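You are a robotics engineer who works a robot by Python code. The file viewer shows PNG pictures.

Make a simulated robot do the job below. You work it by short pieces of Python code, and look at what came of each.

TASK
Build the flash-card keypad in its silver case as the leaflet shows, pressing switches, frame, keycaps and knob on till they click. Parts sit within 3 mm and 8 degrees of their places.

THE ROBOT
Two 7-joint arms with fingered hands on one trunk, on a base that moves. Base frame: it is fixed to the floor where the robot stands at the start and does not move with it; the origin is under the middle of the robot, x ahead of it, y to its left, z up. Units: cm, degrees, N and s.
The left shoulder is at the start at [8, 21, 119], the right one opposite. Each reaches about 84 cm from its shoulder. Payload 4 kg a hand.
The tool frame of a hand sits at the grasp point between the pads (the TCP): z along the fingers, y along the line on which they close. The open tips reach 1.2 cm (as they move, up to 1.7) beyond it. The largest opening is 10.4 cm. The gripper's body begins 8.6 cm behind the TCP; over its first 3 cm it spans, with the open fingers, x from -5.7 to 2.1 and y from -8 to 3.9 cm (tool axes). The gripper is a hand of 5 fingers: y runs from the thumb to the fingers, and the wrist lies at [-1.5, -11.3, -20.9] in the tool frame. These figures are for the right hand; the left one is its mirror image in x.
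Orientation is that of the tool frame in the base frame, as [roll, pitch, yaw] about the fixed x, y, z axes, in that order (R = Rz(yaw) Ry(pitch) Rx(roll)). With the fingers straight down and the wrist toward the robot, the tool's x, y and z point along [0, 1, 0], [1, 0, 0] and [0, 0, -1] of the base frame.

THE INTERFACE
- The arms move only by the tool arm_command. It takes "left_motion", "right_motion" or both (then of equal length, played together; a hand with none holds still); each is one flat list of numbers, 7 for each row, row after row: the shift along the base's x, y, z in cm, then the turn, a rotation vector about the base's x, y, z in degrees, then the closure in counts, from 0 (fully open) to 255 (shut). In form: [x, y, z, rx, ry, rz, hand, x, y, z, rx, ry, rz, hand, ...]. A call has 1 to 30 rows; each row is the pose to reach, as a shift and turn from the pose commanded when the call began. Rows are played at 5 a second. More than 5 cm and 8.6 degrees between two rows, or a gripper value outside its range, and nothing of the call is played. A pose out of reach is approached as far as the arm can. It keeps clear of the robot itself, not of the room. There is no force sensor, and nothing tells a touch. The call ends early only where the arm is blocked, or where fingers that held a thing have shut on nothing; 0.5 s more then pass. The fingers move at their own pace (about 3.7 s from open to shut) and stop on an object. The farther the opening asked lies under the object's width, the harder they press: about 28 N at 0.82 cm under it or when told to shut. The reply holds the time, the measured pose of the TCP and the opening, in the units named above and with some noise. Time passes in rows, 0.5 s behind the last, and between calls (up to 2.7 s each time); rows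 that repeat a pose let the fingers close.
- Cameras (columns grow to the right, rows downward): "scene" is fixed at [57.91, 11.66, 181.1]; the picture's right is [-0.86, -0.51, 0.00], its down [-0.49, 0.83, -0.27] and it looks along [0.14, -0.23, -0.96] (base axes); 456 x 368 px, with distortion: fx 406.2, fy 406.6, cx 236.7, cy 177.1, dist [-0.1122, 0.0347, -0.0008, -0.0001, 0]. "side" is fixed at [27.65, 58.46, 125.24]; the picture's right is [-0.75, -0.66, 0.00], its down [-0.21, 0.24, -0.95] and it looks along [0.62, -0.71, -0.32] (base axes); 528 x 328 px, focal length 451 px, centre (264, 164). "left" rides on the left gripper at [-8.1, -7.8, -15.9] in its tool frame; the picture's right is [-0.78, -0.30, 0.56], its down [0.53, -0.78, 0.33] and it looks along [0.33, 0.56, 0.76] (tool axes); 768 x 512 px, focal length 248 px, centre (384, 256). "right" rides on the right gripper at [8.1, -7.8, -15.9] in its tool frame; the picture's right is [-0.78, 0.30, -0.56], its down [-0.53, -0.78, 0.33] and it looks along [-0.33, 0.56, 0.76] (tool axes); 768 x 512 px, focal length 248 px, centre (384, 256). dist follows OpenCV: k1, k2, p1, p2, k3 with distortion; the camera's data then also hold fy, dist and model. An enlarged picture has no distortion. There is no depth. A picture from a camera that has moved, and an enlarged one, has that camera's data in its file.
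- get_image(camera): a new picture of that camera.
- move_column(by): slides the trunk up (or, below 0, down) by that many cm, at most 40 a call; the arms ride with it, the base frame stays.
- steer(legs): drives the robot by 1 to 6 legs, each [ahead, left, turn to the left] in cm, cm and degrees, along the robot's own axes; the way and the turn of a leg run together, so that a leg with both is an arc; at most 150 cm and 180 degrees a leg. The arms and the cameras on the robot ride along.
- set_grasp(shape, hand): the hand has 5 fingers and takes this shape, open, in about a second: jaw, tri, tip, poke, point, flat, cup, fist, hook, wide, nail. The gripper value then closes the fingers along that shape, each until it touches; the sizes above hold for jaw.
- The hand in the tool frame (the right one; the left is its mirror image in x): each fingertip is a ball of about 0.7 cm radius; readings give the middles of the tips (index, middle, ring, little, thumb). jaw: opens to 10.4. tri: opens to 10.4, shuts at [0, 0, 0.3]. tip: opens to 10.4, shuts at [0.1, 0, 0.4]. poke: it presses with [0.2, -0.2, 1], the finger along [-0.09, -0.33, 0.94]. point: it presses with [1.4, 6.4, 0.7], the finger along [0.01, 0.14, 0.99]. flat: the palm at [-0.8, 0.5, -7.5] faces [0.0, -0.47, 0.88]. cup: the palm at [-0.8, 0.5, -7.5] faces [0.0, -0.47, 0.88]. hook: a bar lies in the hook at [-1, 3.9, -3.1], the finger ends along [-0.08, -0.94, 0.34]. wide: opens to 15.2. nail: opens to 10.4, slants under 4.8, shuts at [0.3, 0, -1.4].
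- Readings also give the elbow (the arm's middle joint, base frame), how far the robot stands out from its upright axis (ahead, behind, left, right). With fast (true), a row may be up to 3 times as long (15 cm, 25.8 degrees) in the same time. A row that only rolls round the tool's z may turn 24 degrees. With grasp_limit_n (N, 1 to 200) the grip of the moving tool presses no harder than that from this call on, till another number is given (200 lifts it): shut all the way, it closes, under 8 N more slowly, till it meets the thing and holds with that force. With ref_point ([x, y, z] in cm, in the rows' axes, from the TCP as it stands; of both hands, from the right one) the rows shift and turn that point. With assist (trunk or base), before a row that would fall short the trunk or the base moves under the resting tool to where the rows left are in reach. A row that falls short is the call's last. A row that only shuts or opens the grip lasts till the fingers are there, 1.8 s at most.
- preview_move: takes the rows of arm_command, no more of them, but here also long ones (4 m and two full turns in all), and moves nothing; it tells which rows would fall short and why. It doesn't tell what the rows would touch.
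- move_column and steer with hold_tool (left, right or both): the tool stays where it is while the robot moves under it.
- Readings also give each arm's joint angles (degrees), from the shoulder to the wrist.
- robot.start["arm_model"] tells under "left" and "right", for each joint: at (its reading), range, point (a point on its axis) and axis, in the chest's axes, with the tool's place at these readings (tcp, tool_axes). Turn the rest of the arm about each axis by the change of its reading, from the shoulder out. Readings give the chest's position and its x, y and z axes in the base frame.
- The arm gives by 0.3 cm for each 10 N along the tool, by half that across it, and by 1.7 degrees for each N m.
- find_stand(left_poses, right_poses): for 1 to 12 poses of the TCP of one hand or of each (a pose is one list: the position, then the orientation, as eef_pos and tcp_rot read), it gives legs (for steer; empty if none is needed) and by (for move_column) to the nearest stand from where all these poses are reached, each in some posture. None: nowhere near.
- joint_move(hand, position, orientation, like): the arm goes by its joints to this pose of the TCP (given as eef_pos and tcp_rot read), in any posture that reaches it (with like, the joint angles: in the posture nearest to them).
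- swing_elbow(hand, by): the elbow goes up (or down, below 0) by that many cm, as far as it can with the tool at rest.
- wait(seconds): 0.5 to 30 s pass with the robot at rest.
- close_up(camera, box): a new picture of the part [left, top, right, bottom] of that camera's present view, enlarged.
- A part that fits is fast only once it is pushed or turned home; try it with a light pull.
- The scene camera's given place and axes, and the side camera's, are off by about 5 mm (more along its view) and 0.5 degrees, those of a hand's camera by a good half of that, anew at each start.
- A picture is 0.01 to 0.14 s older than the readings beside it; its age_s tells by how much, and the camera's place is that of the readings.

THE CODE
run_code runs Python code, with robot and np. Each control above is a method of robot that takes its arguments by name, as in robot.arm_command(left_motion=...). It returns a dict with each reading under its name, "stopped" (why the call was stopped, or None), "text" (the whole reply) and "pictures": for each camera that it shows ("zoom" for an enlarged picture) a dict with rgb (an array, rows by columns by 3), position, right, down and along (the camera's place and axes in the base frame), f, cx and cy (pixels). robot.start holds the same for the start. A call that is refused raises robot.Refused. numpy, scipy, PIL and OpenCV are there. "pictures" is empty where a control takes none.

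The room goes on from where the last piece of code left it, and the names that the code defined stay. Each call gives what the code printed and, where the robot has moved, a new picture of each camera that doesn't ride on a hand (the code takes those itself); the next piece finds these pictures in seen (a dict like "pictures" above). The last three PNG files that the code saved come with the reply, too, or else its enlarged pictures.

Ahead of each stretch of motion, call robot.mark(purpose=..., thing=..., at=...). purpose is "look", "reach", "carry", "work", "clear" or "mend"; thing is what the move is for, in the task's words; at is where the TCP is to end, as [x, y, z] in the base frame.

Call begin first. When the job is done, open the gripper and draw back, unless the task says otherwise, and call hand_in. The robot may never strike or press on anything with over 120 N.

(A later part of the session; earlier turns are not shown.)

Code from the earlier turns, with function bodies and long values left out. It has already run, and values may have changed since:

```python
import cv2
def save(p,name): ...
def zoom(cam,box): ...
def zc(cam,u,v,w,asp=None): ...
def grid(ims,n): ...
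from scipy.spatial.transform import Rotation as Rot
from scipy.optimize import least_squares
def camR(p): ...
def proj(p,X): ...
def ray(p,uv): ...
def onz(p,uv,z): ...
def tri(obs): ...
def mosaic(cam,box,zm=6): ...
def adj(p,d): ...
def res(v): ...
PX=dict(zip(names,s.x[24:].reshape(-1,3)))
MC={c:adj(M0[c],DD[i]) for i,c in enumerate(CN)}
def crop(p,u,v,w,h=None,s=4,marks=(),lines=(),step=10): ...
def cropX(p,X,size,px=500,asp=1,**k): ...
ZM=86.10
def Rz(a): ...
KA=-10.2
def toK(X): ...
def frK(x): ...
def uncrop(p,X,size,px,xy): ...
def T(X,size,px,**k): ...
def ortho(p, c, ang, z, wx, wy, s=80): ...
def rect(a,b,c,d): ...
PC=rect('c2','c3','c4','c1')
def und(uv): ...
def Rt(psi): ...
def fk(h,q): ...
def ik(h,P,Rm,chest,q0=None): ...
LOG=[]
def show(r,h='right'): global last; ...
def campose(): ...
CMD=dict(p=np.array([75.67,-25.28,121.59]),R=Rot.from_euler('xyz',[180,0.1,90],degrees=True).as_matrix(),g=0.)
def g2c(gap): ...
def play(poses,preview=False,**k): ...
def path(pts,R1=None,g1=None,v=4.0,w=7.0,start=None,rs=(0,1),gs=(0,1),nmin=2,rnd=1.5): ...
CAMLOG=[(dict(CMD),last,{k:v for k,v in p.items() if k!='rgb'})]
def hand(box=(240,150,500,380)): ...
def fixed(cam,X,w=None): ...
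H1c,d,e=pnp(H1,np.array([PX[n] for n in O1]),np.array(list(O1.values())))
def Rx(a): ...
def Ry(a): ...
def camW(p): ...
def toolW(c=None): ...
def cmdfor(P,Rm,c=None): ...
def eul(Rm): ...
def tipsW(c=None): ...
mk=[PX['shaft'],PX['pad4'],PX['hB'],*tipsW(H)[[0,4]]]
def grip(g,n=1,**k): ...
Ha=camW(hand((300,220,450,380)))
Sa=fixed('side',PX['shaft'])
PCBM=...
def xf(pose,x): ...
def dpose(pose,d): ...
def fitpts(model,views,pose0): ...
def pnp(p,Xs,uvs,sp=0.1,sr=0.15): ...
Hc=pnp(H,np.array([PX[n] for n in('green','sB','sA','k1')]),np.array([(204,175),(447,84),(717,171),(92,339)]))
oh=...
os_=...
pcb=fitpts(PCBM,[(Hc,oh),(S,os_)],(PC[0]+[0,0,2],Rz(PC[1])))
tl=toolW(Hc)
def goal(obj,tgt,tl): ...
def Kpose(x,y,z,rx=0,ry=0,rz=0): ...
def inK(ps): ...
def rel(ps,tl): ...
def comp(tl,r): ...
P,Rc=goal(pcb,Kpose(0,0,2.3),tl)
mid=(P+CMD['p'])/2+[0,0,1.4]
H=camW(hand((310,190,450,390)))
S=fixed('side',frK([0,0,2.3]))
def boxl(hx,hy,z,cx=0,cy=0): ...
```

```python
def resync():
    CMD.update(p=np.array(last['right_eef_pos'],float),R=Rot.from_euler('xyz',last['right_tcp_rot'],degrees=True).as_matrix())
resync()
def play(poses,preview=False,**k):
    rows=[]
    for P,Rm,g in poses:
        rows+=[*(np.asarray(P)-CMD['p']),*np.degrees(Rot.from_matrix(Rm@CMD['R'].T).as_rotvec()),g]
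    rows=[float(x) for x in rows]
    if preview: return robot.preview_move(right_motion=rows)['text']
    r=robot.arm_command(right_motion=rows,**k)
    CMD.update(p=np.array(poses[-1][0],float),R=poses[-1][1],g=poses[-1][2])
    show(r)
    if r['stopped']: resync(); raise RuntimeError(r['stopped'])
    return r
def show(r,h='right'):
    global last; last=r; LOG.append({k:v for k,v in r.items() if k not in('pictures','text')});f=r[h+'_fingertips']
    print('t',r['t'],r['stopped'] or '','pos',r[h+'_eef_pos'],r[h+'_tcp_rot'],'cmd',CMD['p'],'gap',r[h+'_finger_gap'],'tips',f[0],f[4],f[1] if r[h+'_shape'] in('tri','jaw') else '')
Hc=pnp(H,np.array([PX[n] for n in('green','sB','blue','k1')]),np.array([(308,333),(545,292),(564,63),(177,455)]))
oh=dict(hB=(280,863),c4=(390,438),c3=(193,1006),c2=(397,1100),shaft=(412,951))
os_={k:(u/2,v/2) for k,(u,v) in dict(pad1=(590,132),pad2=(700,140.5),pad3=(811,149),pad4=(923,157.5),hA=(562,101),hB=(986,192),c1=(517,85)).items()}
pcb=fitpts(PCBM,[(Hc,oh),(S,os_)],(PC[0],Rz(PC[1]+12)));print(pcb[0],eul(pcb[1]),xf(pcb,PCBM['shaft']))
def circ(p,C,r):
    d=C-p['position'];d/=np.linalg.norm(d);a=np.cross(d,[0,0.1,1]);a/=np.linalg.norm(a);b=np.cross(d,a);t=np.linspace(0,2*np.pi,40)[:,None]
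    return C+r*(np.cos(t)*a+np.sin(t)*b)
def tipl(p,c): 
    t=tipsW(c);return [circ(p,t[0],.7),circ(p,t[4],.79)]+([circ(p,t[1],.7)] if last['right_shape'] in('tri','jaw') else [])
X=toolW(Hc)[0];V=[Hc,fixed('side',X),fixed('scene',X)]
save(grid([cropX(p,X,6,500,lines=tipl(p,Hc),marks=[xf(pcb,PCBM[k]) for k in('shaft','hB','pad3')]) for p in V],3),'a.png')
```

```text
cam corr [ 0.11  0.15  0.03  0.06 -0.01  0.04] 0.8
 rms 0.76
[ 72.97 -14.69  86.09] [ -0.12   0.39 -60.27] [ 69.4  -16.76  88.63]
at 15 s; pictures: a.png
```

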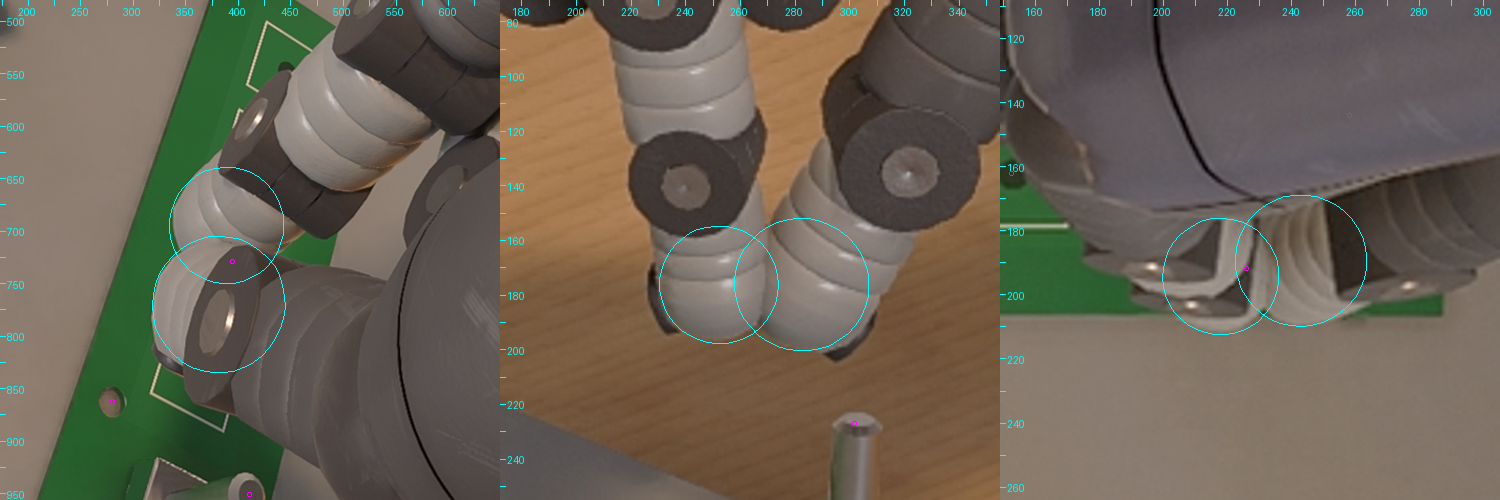

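```python
from scipy.ndimage import map_coordinates,gaussian_filter,gaussian_filter1d
def prep(p):
    if 'g' not in p: p['g']=gaussian_filter((p['rgb'].astype(np.float32)/255)**0.7*255,(0.7,0.7,0))
    return p['g']
def search(p,uv,nr,w,thr=1.5):
    g=prep(p);t=np.arange(-w-1,w+1.01,0.5);tg=np.stack([-nr[:,1],nr[:,0]],1);pr=0
    for o in(-1.5,0,1.5):
        q=uv[:,None]+t[None,:,None]*nr[:,None]+o*tg[:,None]-0.5
        pr=pr+np.stack([map_coordinates(g[...,c],[q[...,1],q[...,0]],order=1,mode='nearest') for c in range(3)],-1)/3
    d=np.linalg.norm(np.gradient(pr,0.5,axis=1),axis=-1)
    pk=(d[:,1:-1]>=d[:,:-2])&(d[:,1:-1]>d[:,2:]);sc_=np.where(pk,d[:,1:-1]**.5*np.exp(-0.5*(t[1:-1]/(0.9*w))**2),0)
    i=sc_.argmax(1)+1;k=np.arange(len(uv));a,b,c=d[k,i-1],d[k,i],d[k,i+1]
    off=t[i]+0.5*np.clip(0.5*(a-c)/np.minimum(a-2*b+c,-1e-6),-1,1)
    h,W=g.shape[:2];ok=(b>thr)&(sc_.max(1)>0)&(uv[:,0]>w+3)&(uv[:,1]>w+3)&(uv[:,0]<W-w-3)&(uv[:,1]<h-w-3)
    return uv+off[:,None]*nr,ok
def edgefit(fn,x0,prior,wins=(6,4,2.5,2),verbose=True):
    """fn(x)-> list of (picture, pts2d, normals2d)"""
    x=np.array(x0,float);prior=np.asarray(prior,float)
    for w in wins:
        ob=[(search(p,uv,nr,w if p.get('cam') in('right',) else max(2,w/2.3)),nr) for p,uv,nr in fn(x)]
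        def f(x): return np.concatenate([((uv-q)*nr).sum(1)[ok] for (p,uv,_),((q,ok),nr) in zip(fn(x),ob)]+[(x-x0)/prior*0.5])
        s=least_squares(f,x,loss='cauchy',f_scale=max(0.5,w/5));x=s.x
    r=s.fun[:-len(x)]
    if verbose: print(' fit n',len(r),'inl',(np.abs(r)<1).mean().round(2),'d',x)
    return x
def silh(p,C,r,dirs,cosmin):
    d=C-p['position'];D=np.linalg.norm(d);d/=D;a=np.asarray(dirs,float);a=a-(a@d)*d;a/=np.linalg.norm(a);b=np.cross(d,a)
    t=np.linspace(-1,1,17)[:,None]*np.arccos(cosmin);n=np.cos(t)*a+np.sin(t)*b
    uv=proj(p,C+r*n);tg=proj(p,C+r*n+0.01*np.cross(d,n))-uv;tg/=np.linalg.norm(tg,axis=1,keepdims=True)
    return p,uv,np.stack([tg[:,1],-tg[:,0]],1)
SH=xf(pcb,PCBM['shaft']);psi=29.7
Rg=Rt(psi)@Rx(-5);Pg=np.r_[SH[:2],ZM+2.08]-Rg@[-0.04,-0.04,0.34]
P,Rc=cmdfor(Pg,Rg,Hc)
robot.mark(purpose='mend',thing='circuit board',at=[float(x) for x in Pg])
a=path([P+[0,0,2.3]],Rc,g2c(1.6),v=1.5,nmin=5);play(a+path([P],start=a[-1],v=1.0))
H=camW(hand((300,190,450,380)));S=fixed('side',SH);C=fixed('scene',SH)
def blob(p,X,r,dark=True):
    uv=proj(p,X);rp=r*p['f']/((X-p['position'])@p['along']);g=prep(p)
    for it in range(4):
        u0,v0=int(uv[0]),int(uv[1]);R_=int(rp*1.9)+2
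        if min(u0,v0)<R_ or u0+R_>=g.shape[1] or v0+R_>=g.shape[0]: return None
        w=g[v0-R_:v0+R_+1,u0-R_:u0+R_+1];gr=w[...,1]-w[...,0];m=(gr<np.percentile(gr,75)*0.62)&(w[...,1]<np.median(w[...,1])+3)
        n,lab,st,ce=cv2.connectedComponentsWithStats(m.astype(np.uint8))
        if n<2: return None
        j=1+np.argmax(st[1:,4]);uv=ce[j]+[u0-R_+.5,v0-R_+.5]
    return uv
Xs=[xf(pcb,PCBM[k]) for k in('pad1','pad2','pad3','pad4')];print([blob(H,X,.21) for X in Xs],proj(H,np.array(Xs)))
mk=[xf(pcb,PCBM[k]) for k in('shaft','hB','pad3','pad4')]
save(grid([cropX(p,SH-[0,0,.5],6,560,lines=tipl(p,H),marks=mk) for p in(H,S,C)],3),'a.png');print(toolW(H)[0],Pg)
```

```text
t 16.9  pos [69.81, -16.76, 88.74] [175.3, -0.2, 119.6] cmd [ 69.7  -16.68  88.75] gap 1.51 tips [0.14, 1.52, 0.45] [0.04, -1.59, 0.3] 
[array([517.52, 336.53]), array([488.71, 420.98]), array([456.63, 514.6 ]), array([421.68, 617.91])] [[509.25 329.18]
 [480.09 413.46]
 [447.9  506.52]
 [412.17 609.81]]
[ 69.55 -16.96  88.48] [ 69.38 -16.72  88.52]
at 17 s; pictures: scene, side, a.png
```

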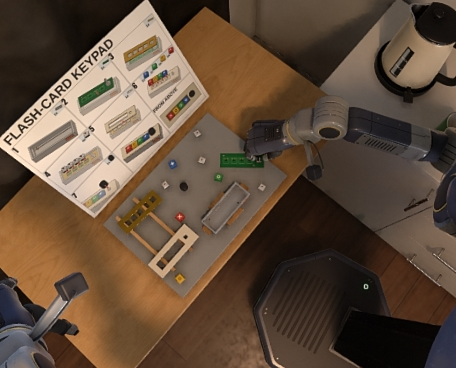

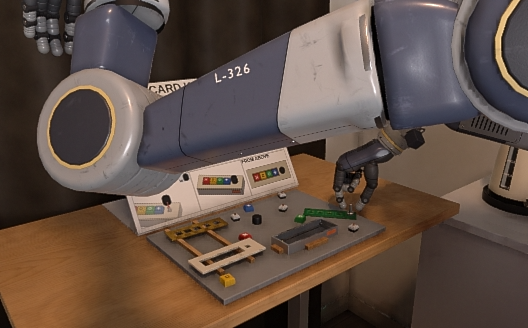

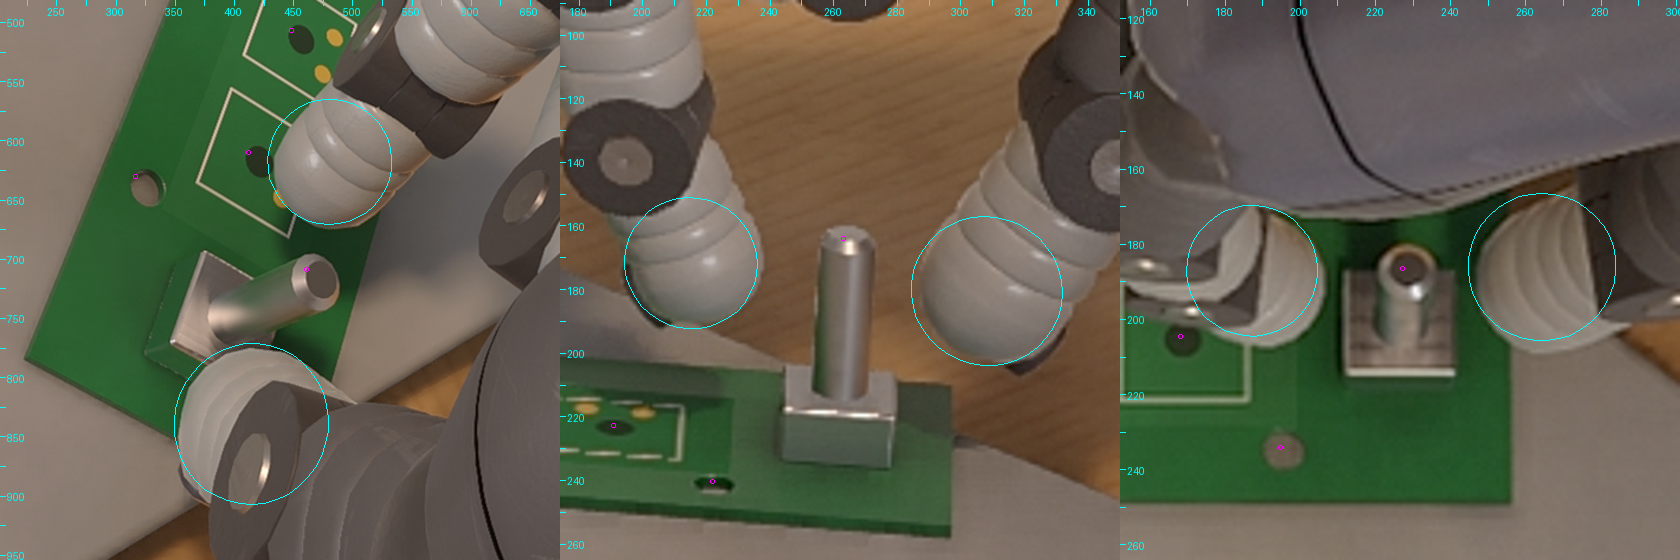

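```python
Xc=SH-[0,0,.5]
oc={k:uncrop(C,Xc,6,560,v) for k,v in dict(pad4=(1182,340),hB=(1283,451),shaft=(1408,271)).items()}
os_={k:uncrop(S,Xc,6,560,v) for k,v in dict(pad4=(615,427),hB=(713,484),shaft=(847,236)).items()}
for k in('pad1','pad2','pad3'):
    for p,o in((C,oc),(S,os_)):
        b=blob(p,xf(pcb,PCBM[k]),.21)
        if b is not None and np.linalg.norm(b-proj(p,xf(pcb,PCBM[k])))<2: o[k]=b
pcb=fitpts(PCBM,[(C,oc),(S,os_)],pcb);print(pcb[0],eul(pcb[1]),list(oc),list(os_))
oh={k:blob(H,xf(pcb,PCBM[k]),.21) for k in('pad1','pad2','pad3')};oh.update({k:uncrop(H,Xc,6,560,v) for k,v in dict(hB=(148,187),shaft=(321,279),c3=(27,357)).items()})
Hc=pnp(H,xf(pcb,[PCBM[k] for k in oh]),np.array(list(oh.values())))
def fittips(V,c):
    tl=toolW(c);t=tipsW(c);out=[]
    for i,r,sg in((0,.7,-1),(4,.79,1)):
        def fn(x):
            o=[]
            for p in V:
                dr={'right':[0.3,sg,0.2],'side':[0,sg*.8,1],'scene':[1,sg,0]}[p['cam']]
                o.append(silh(p,t[i]+tl[1]@x[:3],r+x[3],tl[1]@dr,0.55))
            return o
        out.append(edgefit(fn,np.zeros(4),[.2,.2,.2,.03],wins=(10,6,3,2)))
    return out,[t[i]+tl[1]@x[:3] for i,x in zip((0,4),out)]
o,tp=fittips([Hc,S,C],Hc)
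print((np.array(tp)-pcb[0])@pcb[1]-[0,-4.13,0],(tipsW(Hc)[[0,4]]-pcb[0])@pcb[1]-[0,-4.13,0])
save(grid([cropX(p,Xc,5,450,lines=[circ(p,tp[0],.7+o[0][3]),circ(p,tp[1],.79+o[1][3])]) for p in(Hc,S,C)],3),'a.png')
```

```text
rms 0.34
[ 72.93 -14.67  86.1 ] [ -0.12   0.86 -60.37] ['pad4', 'hB', 'shaft', 'pad1', 'pad2', 'pad3'] ['pad4', 'hB', 'shaft', 'pad1', 'pad2', 'pad3']
 cam corr [-0.04  0.13 -0.07  0.18 -0.01  0.04] 1.7
 fit n 51 inl 0.98 d [ 0.01 -0.12 -0.21 -0.01]
 fit n 45 inl 0.73 d [-0.13 -0.03  0.06  0.05]
[[-0.04  1.54  2.18]
 [ 0.21 -1.46  1.79]] [[-0.03  1.67  1.99]
 [ 0.07 -1.44  1.86]]
at 17 s; pictures: a.png
```

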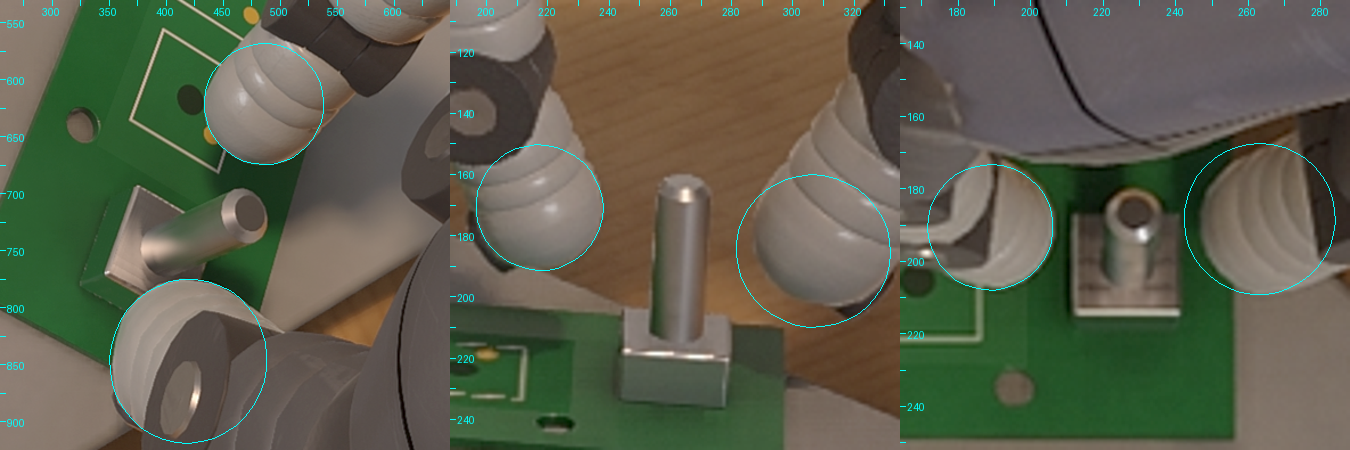

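```python
play([(CMD['p'],CMD['R'],g2c(0.38))]*2,grasp_limit_n=4)
Ha=camW(hand((300,190,450,380)));Sa=fixed('side',SH);Ca=fixed('scene',SH)
mk=[xf(pcb,PCBM[k]) for k in('shaft','hB','pad3','pad4')]
save(grid([cropX(p,Xc,5,500,marks=mk) for p in(Ha,Sa,Ca)],3),'a.png')
```

```text
t 18.2  pos [69.74, -16.78, 88.71] [175.2, -0.2, 119.6] cmd [ 69.7  -16.68  88.75] gap 0.38 tips [0.06, 0.71, 0.29] [0.04, -0.99, 0.28]
at 18 s; pictures: scene, side, a.png
```

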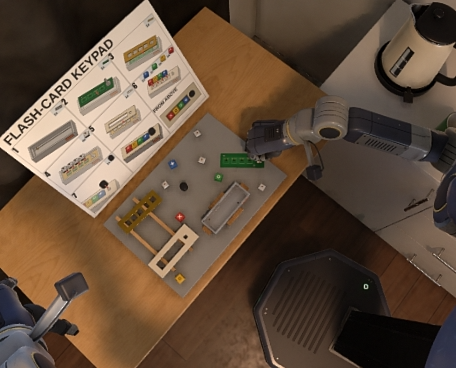

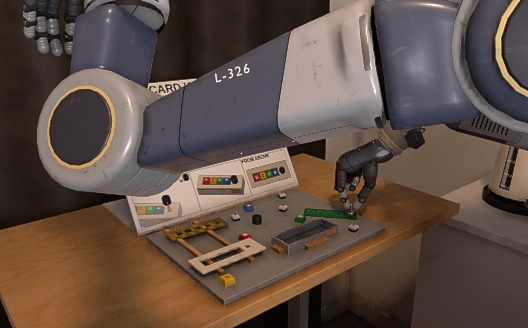

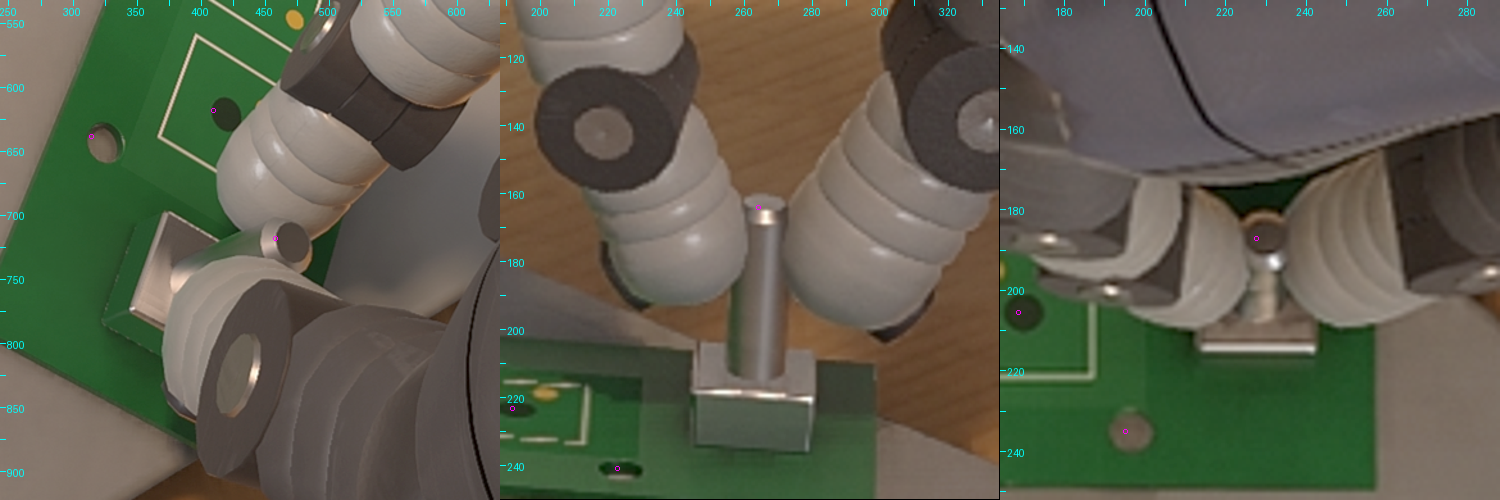

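```python
robot.mark(purpose='carry',thing='circuit board',at=[69.5,-6.4,89.2])
play(path([CMD['p']+[0,0,1.0]],v=0.6))
Hb=camW(hand((300,190,450,380)));Sb=fixed('side',pcb[0]+[0,0,1.5]);Cb=fixed('scene',pcb[0])
save(grid([cropX(p,Xc+[0,0,1],5,450) for p in(Hb,Sb,Cb)],3),'a.png');save(crop(Sb,264,164,528,328,s=2,step=20),'b.png')
```

```text
t 19.1  pos [69.84, -16.61, 89.73] [175.3, -0.2, 119.6] cmd [ 69.7  -16.68  89.75] gap 0.48 tips [0.15, 0.82, 0.4] [0.04, -0.99, 0.28]
at 19 s; pictures: scene, side, a.png, b.png
```

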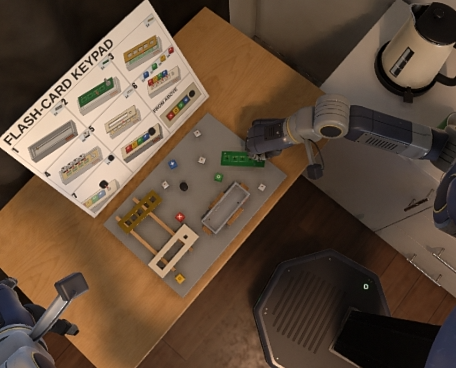

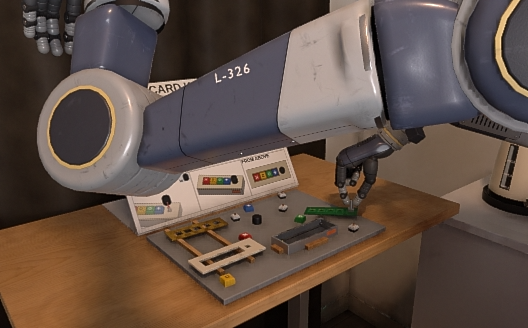

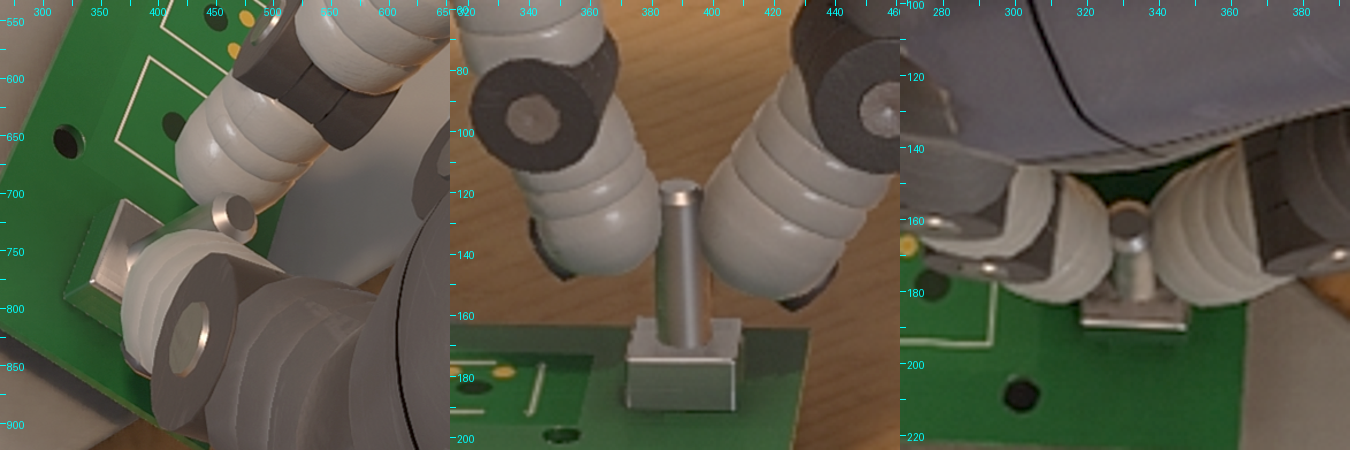

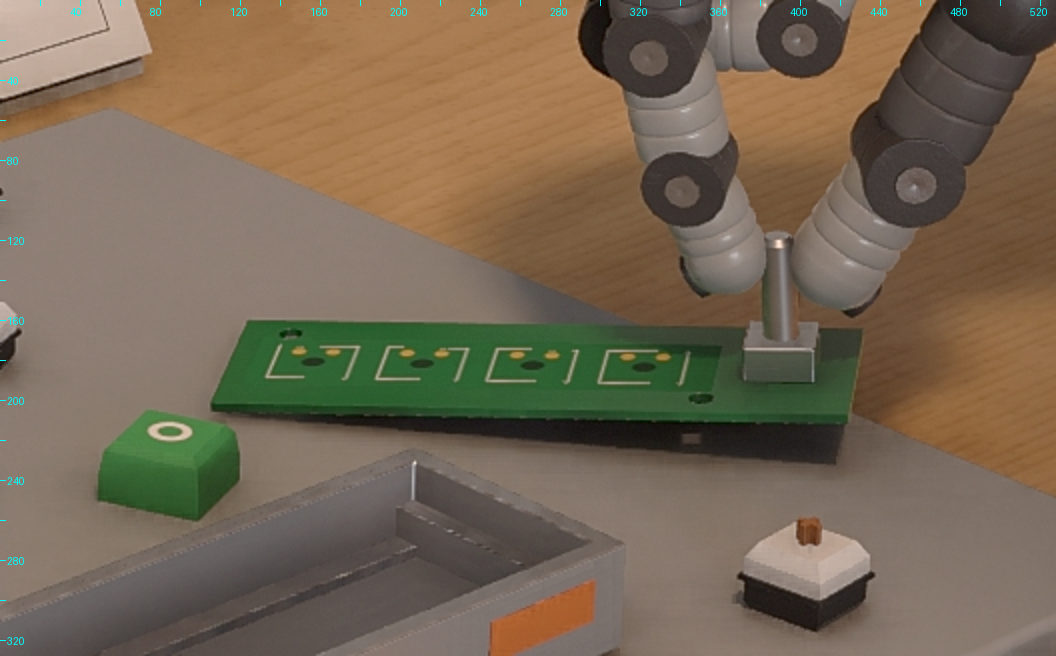

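```python
a=[(CMD['p'],CMD['R'],255)]
play(a+path([CMD['p']+[0,0,0.6]],v=0.4,start=a[0]),grasp_limit_n=6)
Hb=camW(hand((300,190,450,380)));Sb=fixed('side',pcb[0]+[0,0,1.5]);Cb=fixed('scene',pcb[0])
save(grid([cropX(p,Xc+[0,0,1.6],5,450) for p in(Hb,Sb,Cb)],3),'a.png');save(crop(Sb,264,164,528,328,s=2,step=20),'b.png')
```

```text
t 20.2  pos [69.65, -16.68, 90.26] [175.2, -0.2, 119.6] cmd [ 69.7  -16.68  90.35] gap 0.38 tips [0.14, 0.59, 0.39] [0.04, -0.99, 0.28]
at 20 s; pictures: scene, side, a.png, b.png
```

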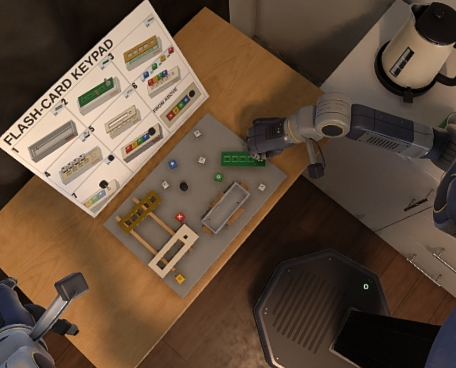

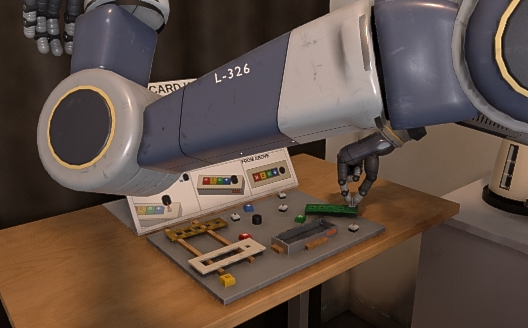

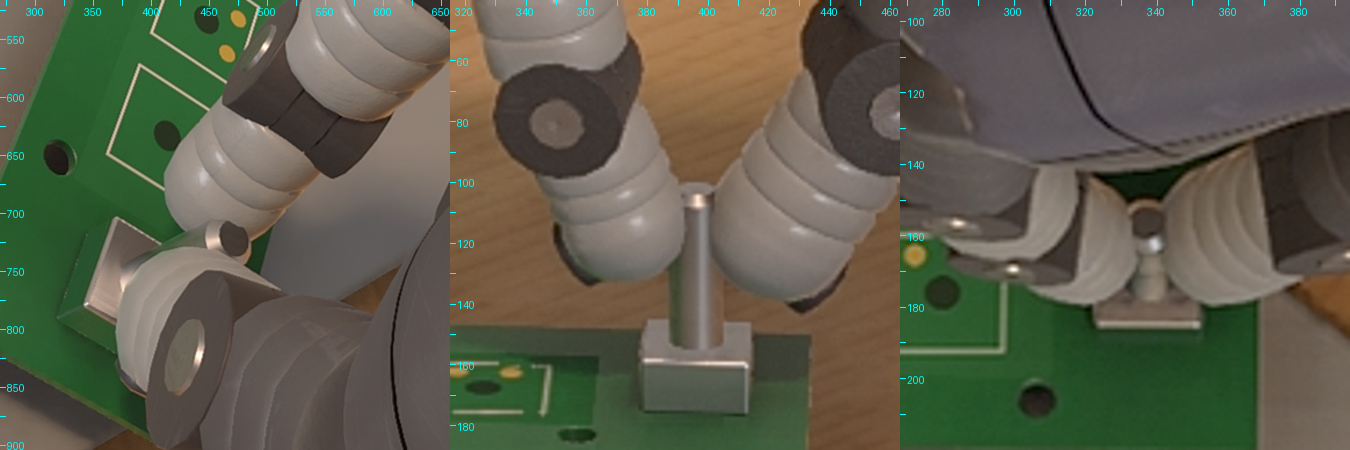

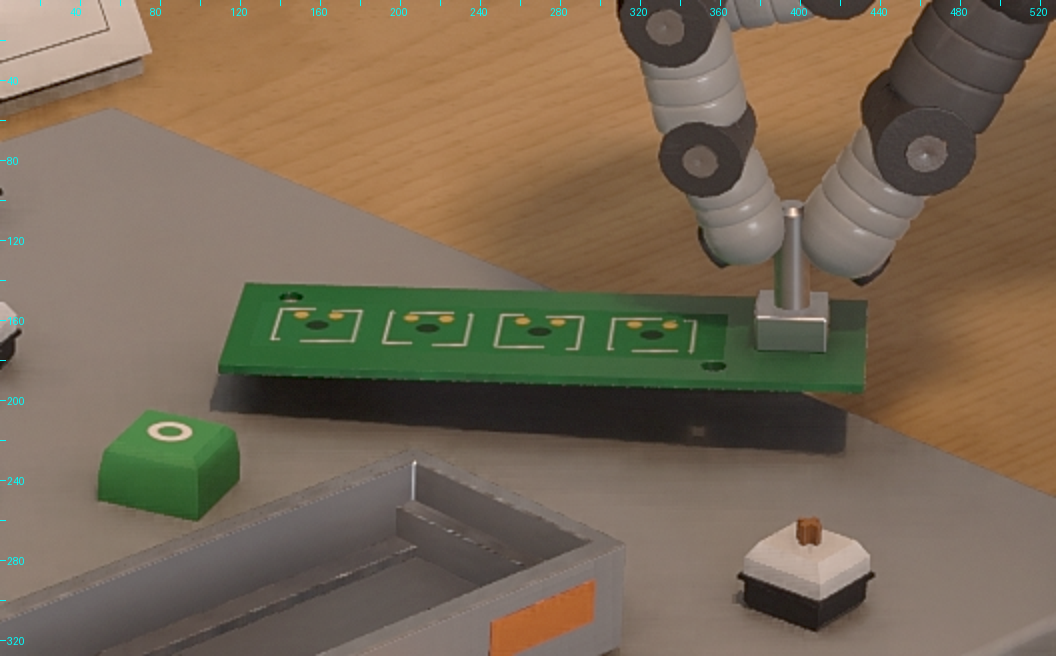

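```python
from scipy.spatial import ConvexHull
def hull(pts): return np.unique(ConvexHull(np.array(pts,float)).equations.round(6),axis=0)
def hbox(x0,x1,y0,y1,z0,z1): return hull([(x,y,z) for x in(x0,x1) for y in(y0,y1) for z in(z0,z1)])
def loop(L): return [(L[i],L[i+1]) for i in range(len(L)-1)]
def ring(r,z,cx=0,cy=0,n=12): t=np.linspace(0,2*np.pi,n+1);return loop(np.stack([cx+r*np.cos(t),cy+r*np.sin(t),0*t+z],1))
def stack(levels):
    Ls=[boxl(h,h,z) for h,z in levels];E=sum([loop(L) for L in Ls],[]);O=[]
    for a,b in zip(Ls,Ls[1:]):
        if b[0,2]-a[0,2]>1e-3:
            O.append(hull(np.r_[a,b]))
            if b[0,2]-a[0,2]>0.15: E+=[(a[i],b[i]) for i in range(4)]
    return E,O
def model(E,O,ds):
    P=[];T=[]
    for a,b in E:
        a=np.array(a,float);b=np.array(b,float);l=np.linalg.norm(b-a);n=max(1,int(round(l/ds)))
        for t in (np.arange(n)+.5)/n: P.append(a+(b-a)*t);T.append((b-a)/l)
    return dict(P=np.array(P),T=np.array(T),O=O)
def frameO(hx,hy,z0,z1,ix,y0,y1): return [hbox(ix,hx,-hy,hy,z0,z1),hbox(-hx,-ix,-hy,hy,z0,z1),hbox(-hx,hx,y1,hy,z0,z1),hbox(-hx,hx,-hy,y0,z0,z1)]
KY=[3.9,1.995,0.09,-1.815];EY=-4.13
lab=[toK(tri([(MC['side'],a),(MC['left'],b),(H1c,c)])[0]) for a,b,c in[((1123,312.5),(1126,767),(369,742)),((1174.5,291),(1237.5,722),(478,886)),((1173,312),(1232.5,736),(470,903)),((1122,333),(1122,782),(360,762))]];print(np.array(lab))
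bt,tp_=boxl(2.275,6.225,0),boxl(2.275,6.225,1.79)
MOD=dict(case=model(loop(boxl(2.27,6.22,1.79))+loop(boxl(1.92,5.87,1.79))+[(bt[i],tp_[i]) for i in range(4)]+loop(lab+lab[:1])*3,frameO(2.27,6.22,0,1.79,1.92,-5.87,5.87),0.25))
MOD['pcb']=model(loop(boxl(1.83,5.37,.16))+sum([ring(.205,.17,0,y) for y in KY],[])+sum([ring(.125,.17,.45,y+d,8) for y in KY for d in(-.3,.3)],[]),[hbox(-1.83,1.83,-5.37,5.37,0,.16),hbox(-.6,.6,EY-.6,EY+.6,0,.81),hbox(-.3,.3,EY-.3,EY+.3,0,2.53)],0.4)
def capsules(tl):
    f=np.array(last['right_fingertips']);cs=[]
    for i in ([0,1] if last['right_shape']=='tri' else [0]):
        t=f[i];ch=[t,t+[0,.9,-1.45],t+[.2,1.3,-3.8],np.array([t[0]+.5,2.6,-8.5])];cs+=[(ch[0],ch[0]+1e-3,.76),(ch[0]*.6+ch[1]*.4,ch[1],.85),(ch[1],ch[2],1.1),(ch[2],ch[3],1.3)]
    t=f[4];ch=[t,t+[0,-1.2,-1.55],t*[1,.5,1]+[0,-2.8,-5],np.array([0,-5,-10])];cs+=[(ch[0],ch[0]+1e-3,.82),(ch[0]*.6+ch[1]*.4,ch[1],.95),(ch[1],ch[2],1.25),(ch[2],ch[3],1.9),(np.array([-1.5,1,-9.5]),np.array([-1.5,-8,-17]),4.0),(f[2],f[2]+[0,3,0],2.4)]
    return [(xf(tl,a),xf(tl,b),r) for a,b,r in cs]
def visible(p,X,objs,caps):
    D=p['position']-X;D/=np.linalg.norm(D,axis=1,keepdims=True);ok=np.ones(len(X),bool)
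    for m,ps in objs:
        x=(X-ps[0])@ps[1];d=D@ps[1]
        for e in MOD[m]['O']:
            a=x@e[:,:3].T+e[:,3]+0.012;b=d@e[:,:3].T;b=np.where(np.abs(b)<1e-9,1e-9,b);t=-a/b
            ok&=~(np.maximum(np.where(b<0,t,-1e9).max(1),0)<np.where(b>0,t,1e9).min(1))
    for a,b,r in caps:
        for c in np.linspace(a,b,6):
            v=c-X;t=np.maximum((v*D).sum(1),0);ok&=np.linalg.norm(v-t[:,None]*D,axis=1)>r
    return ok
def fitscene(V,objs,free,wins=(14,8,4,2.5,2),camprior=(.1,.12),nohand=False):
    """objs: list of (model,pose); free: {index:(prior6)}; V[0] is the hand picture (its pose is refined)"""
    caps=[] if nohand else capsules(toolW(V[0]));fi=list(free)
    x=np.zeros(6+6*len(fi));pr=np.r_[[camprior[0]]*3,[camprior[1]]*3,np.ravel([free[i] for i in fi])]
    def st(x):
        o=list(objs)
        for k,i in enumerate(fi): o[i]=(o[i][0],dpose(o[i][1],x[6+6*k:12+6*k]))
        return [adj(V[0],x[:6])]+list(V[1:]),o
    for p in V: prep(p)
    vis={(j,i):visible(p,xf(ps,MOD[m]['P']),objs,caps) for j,p in enumerate(V) for i,(m,ps) in enumerate(objs) if j==0 or i in free}
    def fn(x):
        W,o=st(x);out=[]
        for (j,i),v in vis.items():
            if v.sum()==0: continue
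            m,ps=o[i];P=MOD[m]['P'][v];uv=proj(W[j],xf(ps,P));tg=proj(W[j],xf(ps,P+.01*MOD[m]['T'][v]))-uv;tg/=np.linalg.norm(tg,axis=1,keepdims=True)
            out.append((W[j],uv,np.stack([tg[:,1],-tg[:,0]],1)))
        return out
    x=edgefit(fn,x,pr,wins);return st(x)
def overlay(V,objs,X,size,px=500,asp=1,nohand=False):
    caps=[] if nohand else capsules(toolW(V[0]));ims=[]
    for p in V:
        im=np.array(cropX(p,X,size,px,asp));u,v=proj(p,X);w=int(size*p['f']/((np.asarray(X)-p['position'])@p['along']));l=int(u-w/2);t=int(v-int(w*asp)/2)
        for m,ps in objs:
            P=xf(ps,MOD[m]['P'])
            for q in (proj(p,P[visible(p,P,objs,caps)])-[l,t])*px/w-0.5:
                if abs(q).max()<5000: cv2.circle(im,(int(q[0]*16),int(q[1]*16)),14,(0,255,255) if m in('case','plate','frame') else (255,0,255),-1,cv2.LINE_AA,4)
        ims.append(im)
    return ims
CASE=('case',Kpose(0,0,0))
os_={k:(u/2,v/2) for k,(u,v) in dict(pad1=(317,325),pad2=(427,328),pad3=(539,331),pad4=(651,335),hA=(291,297),hB=(713,365),c1=(246,283),c2=(867,300),c3=(864,385),c4=(220,367)).items()}
p0=fitpts(PCBM,[(Sb,os_),(Cb,dict(pad4=(279.5,175.5),hB=(306,205.5),shaft=(336.5,155.5)))],pcb)
V,ob=fitscene([Hb,Sb,Cb],[CASE,('pcb',p0)],{1:[.2]*3+[2]*3});pcb=ob[1][1];print(pcb[0],eul(pcb[1]))
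save(grid(overlay(V,ob,pcb[0],13,520),3),'a.png')
```

```text
[[-2.3  -3.22  1.4 ]
 [-2.32 -5.49  1.41]
 [-2.29 -5.51  0.69]
 [-2.31 -3.2   0.72]]
 rms 0.39
 fit n 533 inl 0.95 d [ 0.13  0.08  0.12 -0.07  0.18  0.17 -0.02  0.04  0.01 -0.13 -0.2  -0.01]
[ 72.67 -14.81  87.38] [ -3.18   0.25 -61.32]
at 20 s; pictures: a.png
```

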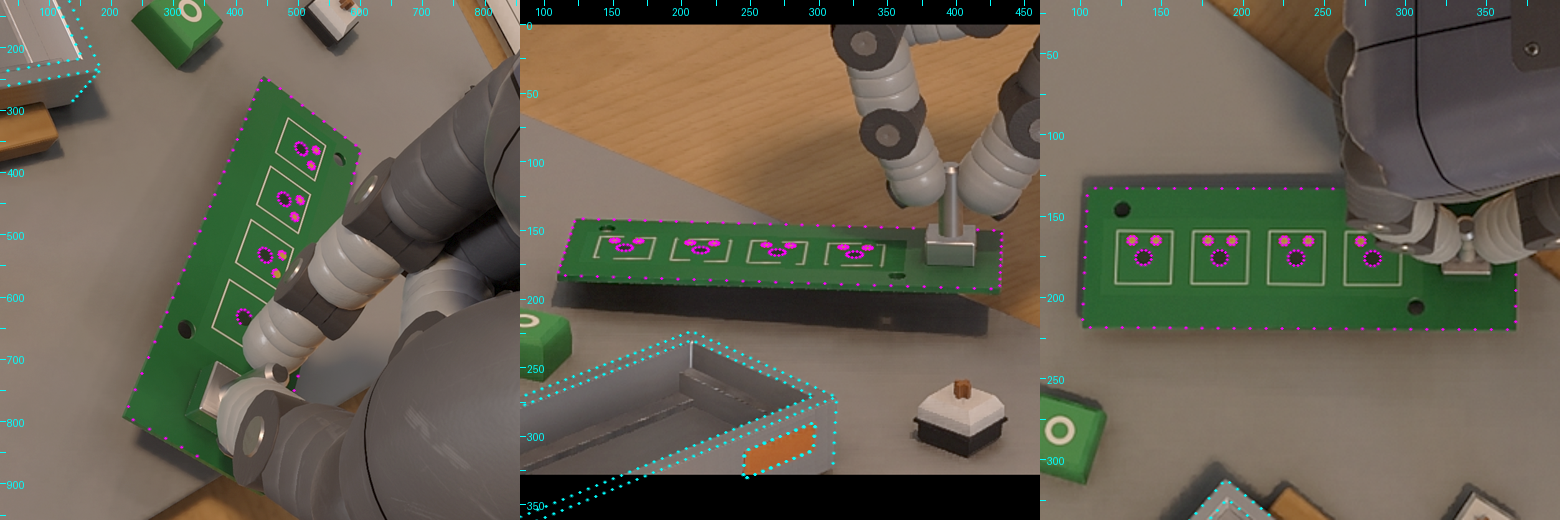

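```python
tl=toolW(V[0]);held=rel(pcb,tl)
P,Rc=goal(pcb,Kpose(0,0,2.4),tl);p0=CMD['p'].copy()
play(path([p0+[0,0.3,2.0],np.r_[(P*.85+p0*.15)[:2],p0[2]+2.0],P],Rc,v=1.8,w=7.5,rs=(0.08,1)))
def views(X,box=(300,190,450,390),scene=True):
    return [camW(hand(box)),fixed('side',X)]+([fixed('scene',X)] if scene else [])
V=views(frK([0,0,2.4]))
V,ob=fitscene(V,[CASE,('pcb',comp(toolW(V[0]),held))],{1:[.2]*3+[2]*3},wins=(24,14,8,4,2.5,2));pcb=ob[1][1];print(inK(pcb))
save(grid(overlay(V,ob,pcb[0],15,620),3),'a.png')
```

```text
t 22.9  pos [70.03, -6.33, 91.22] [171.8, 0.3, 170.7] cmd [69.99 -6.32 91.24] gap 0.33 tips [0.14, 0.59, 0.39] [0.04, -0.99, 0.28] 
 fit n 689 inl 0.89 d [ 0.07  0.07 -0.18  0.51  0.31  0.24 -0.18  0.18  0.07  0.31 -0.05 -0.14]
(array([0.12, 0.04, 2.46]), array([ 0.7, -0.2, -0.2]))
at 23 s; pictures: scene, side, a.png
```

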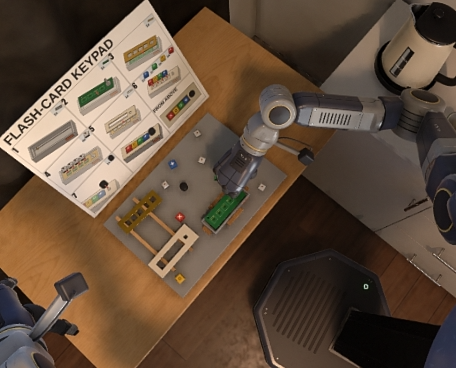

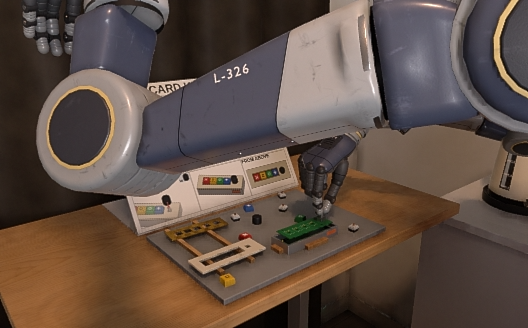

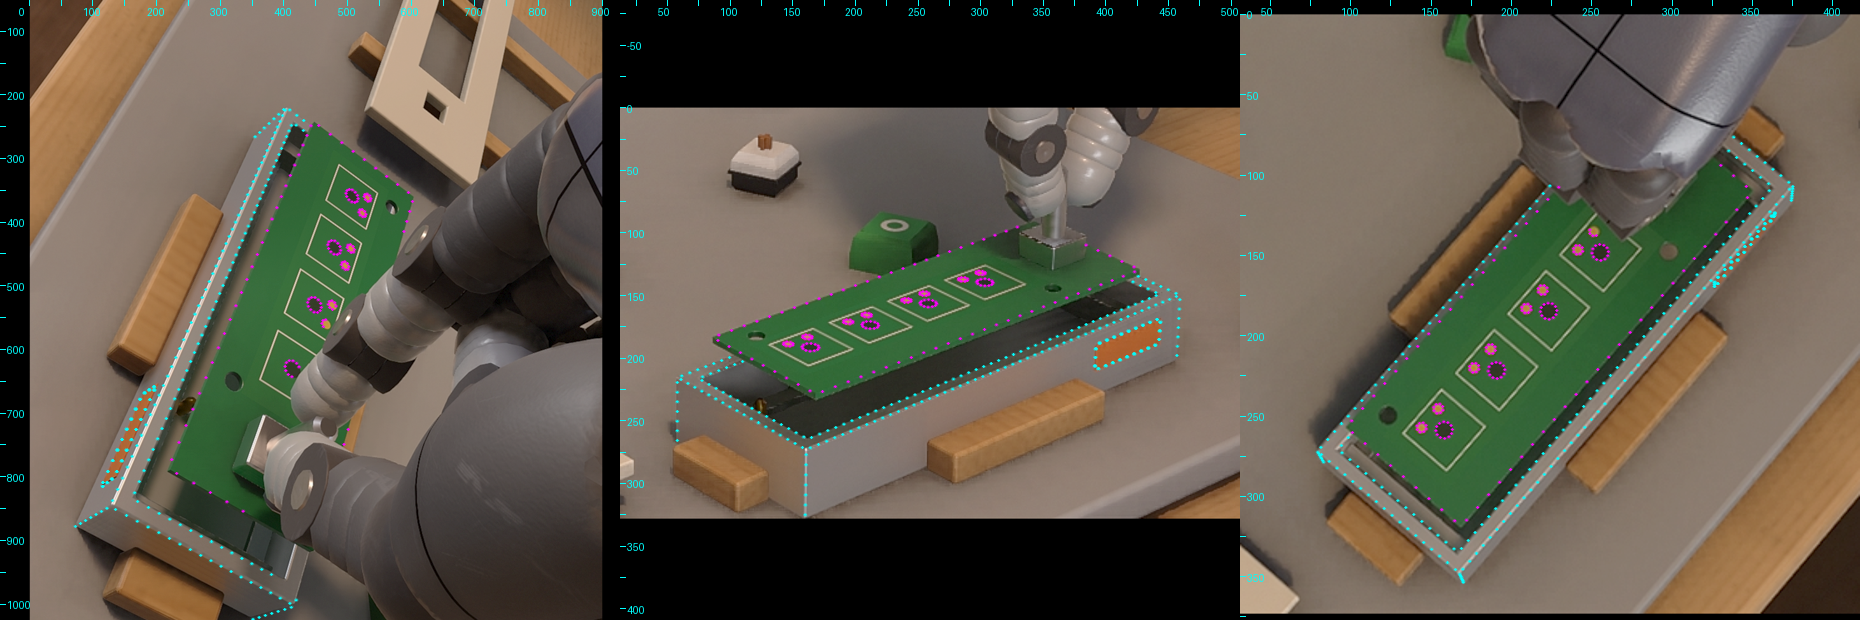

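```python
CAL=[]
def track(name,statics,X,wins=(20,12,8,4,2.5,2),prior=[.2]*3+[2]*3,box=(300,190,450,390),guess=None,scene=True):
    global V,ob,tl,held,cur
    V0=views(X,box,scene)
    V,ob=fitscene(V0,statics+[(name,guess or comp(toolW(V0[0]),held))],{len(statics):prior},wins=wins)
    CAL.append((CAMLOG[-1],{k:V[0][k] for k in('position','right','down','along')}))
    cur=ob[-1][1];tl=toolW(V[0]);held=rel(cur,tl);print(' ',name,'in case',*inK(cur),'tool',toK(tl[0]));return cur
tl=toolW(V[0]);held=rel(pcb,tl)
P,Rc=goal(pcb,Kpose(0,0,1.35),tl)
play([(P+[0,0,.85],Rc,255),(P+[0,0,.6],Rc,255),(P+[0,0,.25],Rc,255),(P,Rc,255)])
track('pcb',[CASE],frK([0,0,1.5]))
save(grid(overlay(V,ob,cur[0],14,560),3),'a.png')
```

```text
t 24.0  pos [69.92, -6.35, 90.09] [172.5, 0.1, 171.2] cmd [69.89 -6.31 90.18] gap 0.33 tips [0.14, 0.59, 0.39] [0.04, -0.99, 0.28] 
 fit n 505 inl 0.71 d [ 0.68 -0.88  0.46  1.16  1.73  1.97 -0.03  0.1  -0.    2.58  1.26  2.3 ]
  pcb in case [ 0.1  -0.34  1.41] [1.96 1.12 2.31] tool [ 0.3  -4.66  4.14]
at 24 s; pictures: scene, side, a.png
```

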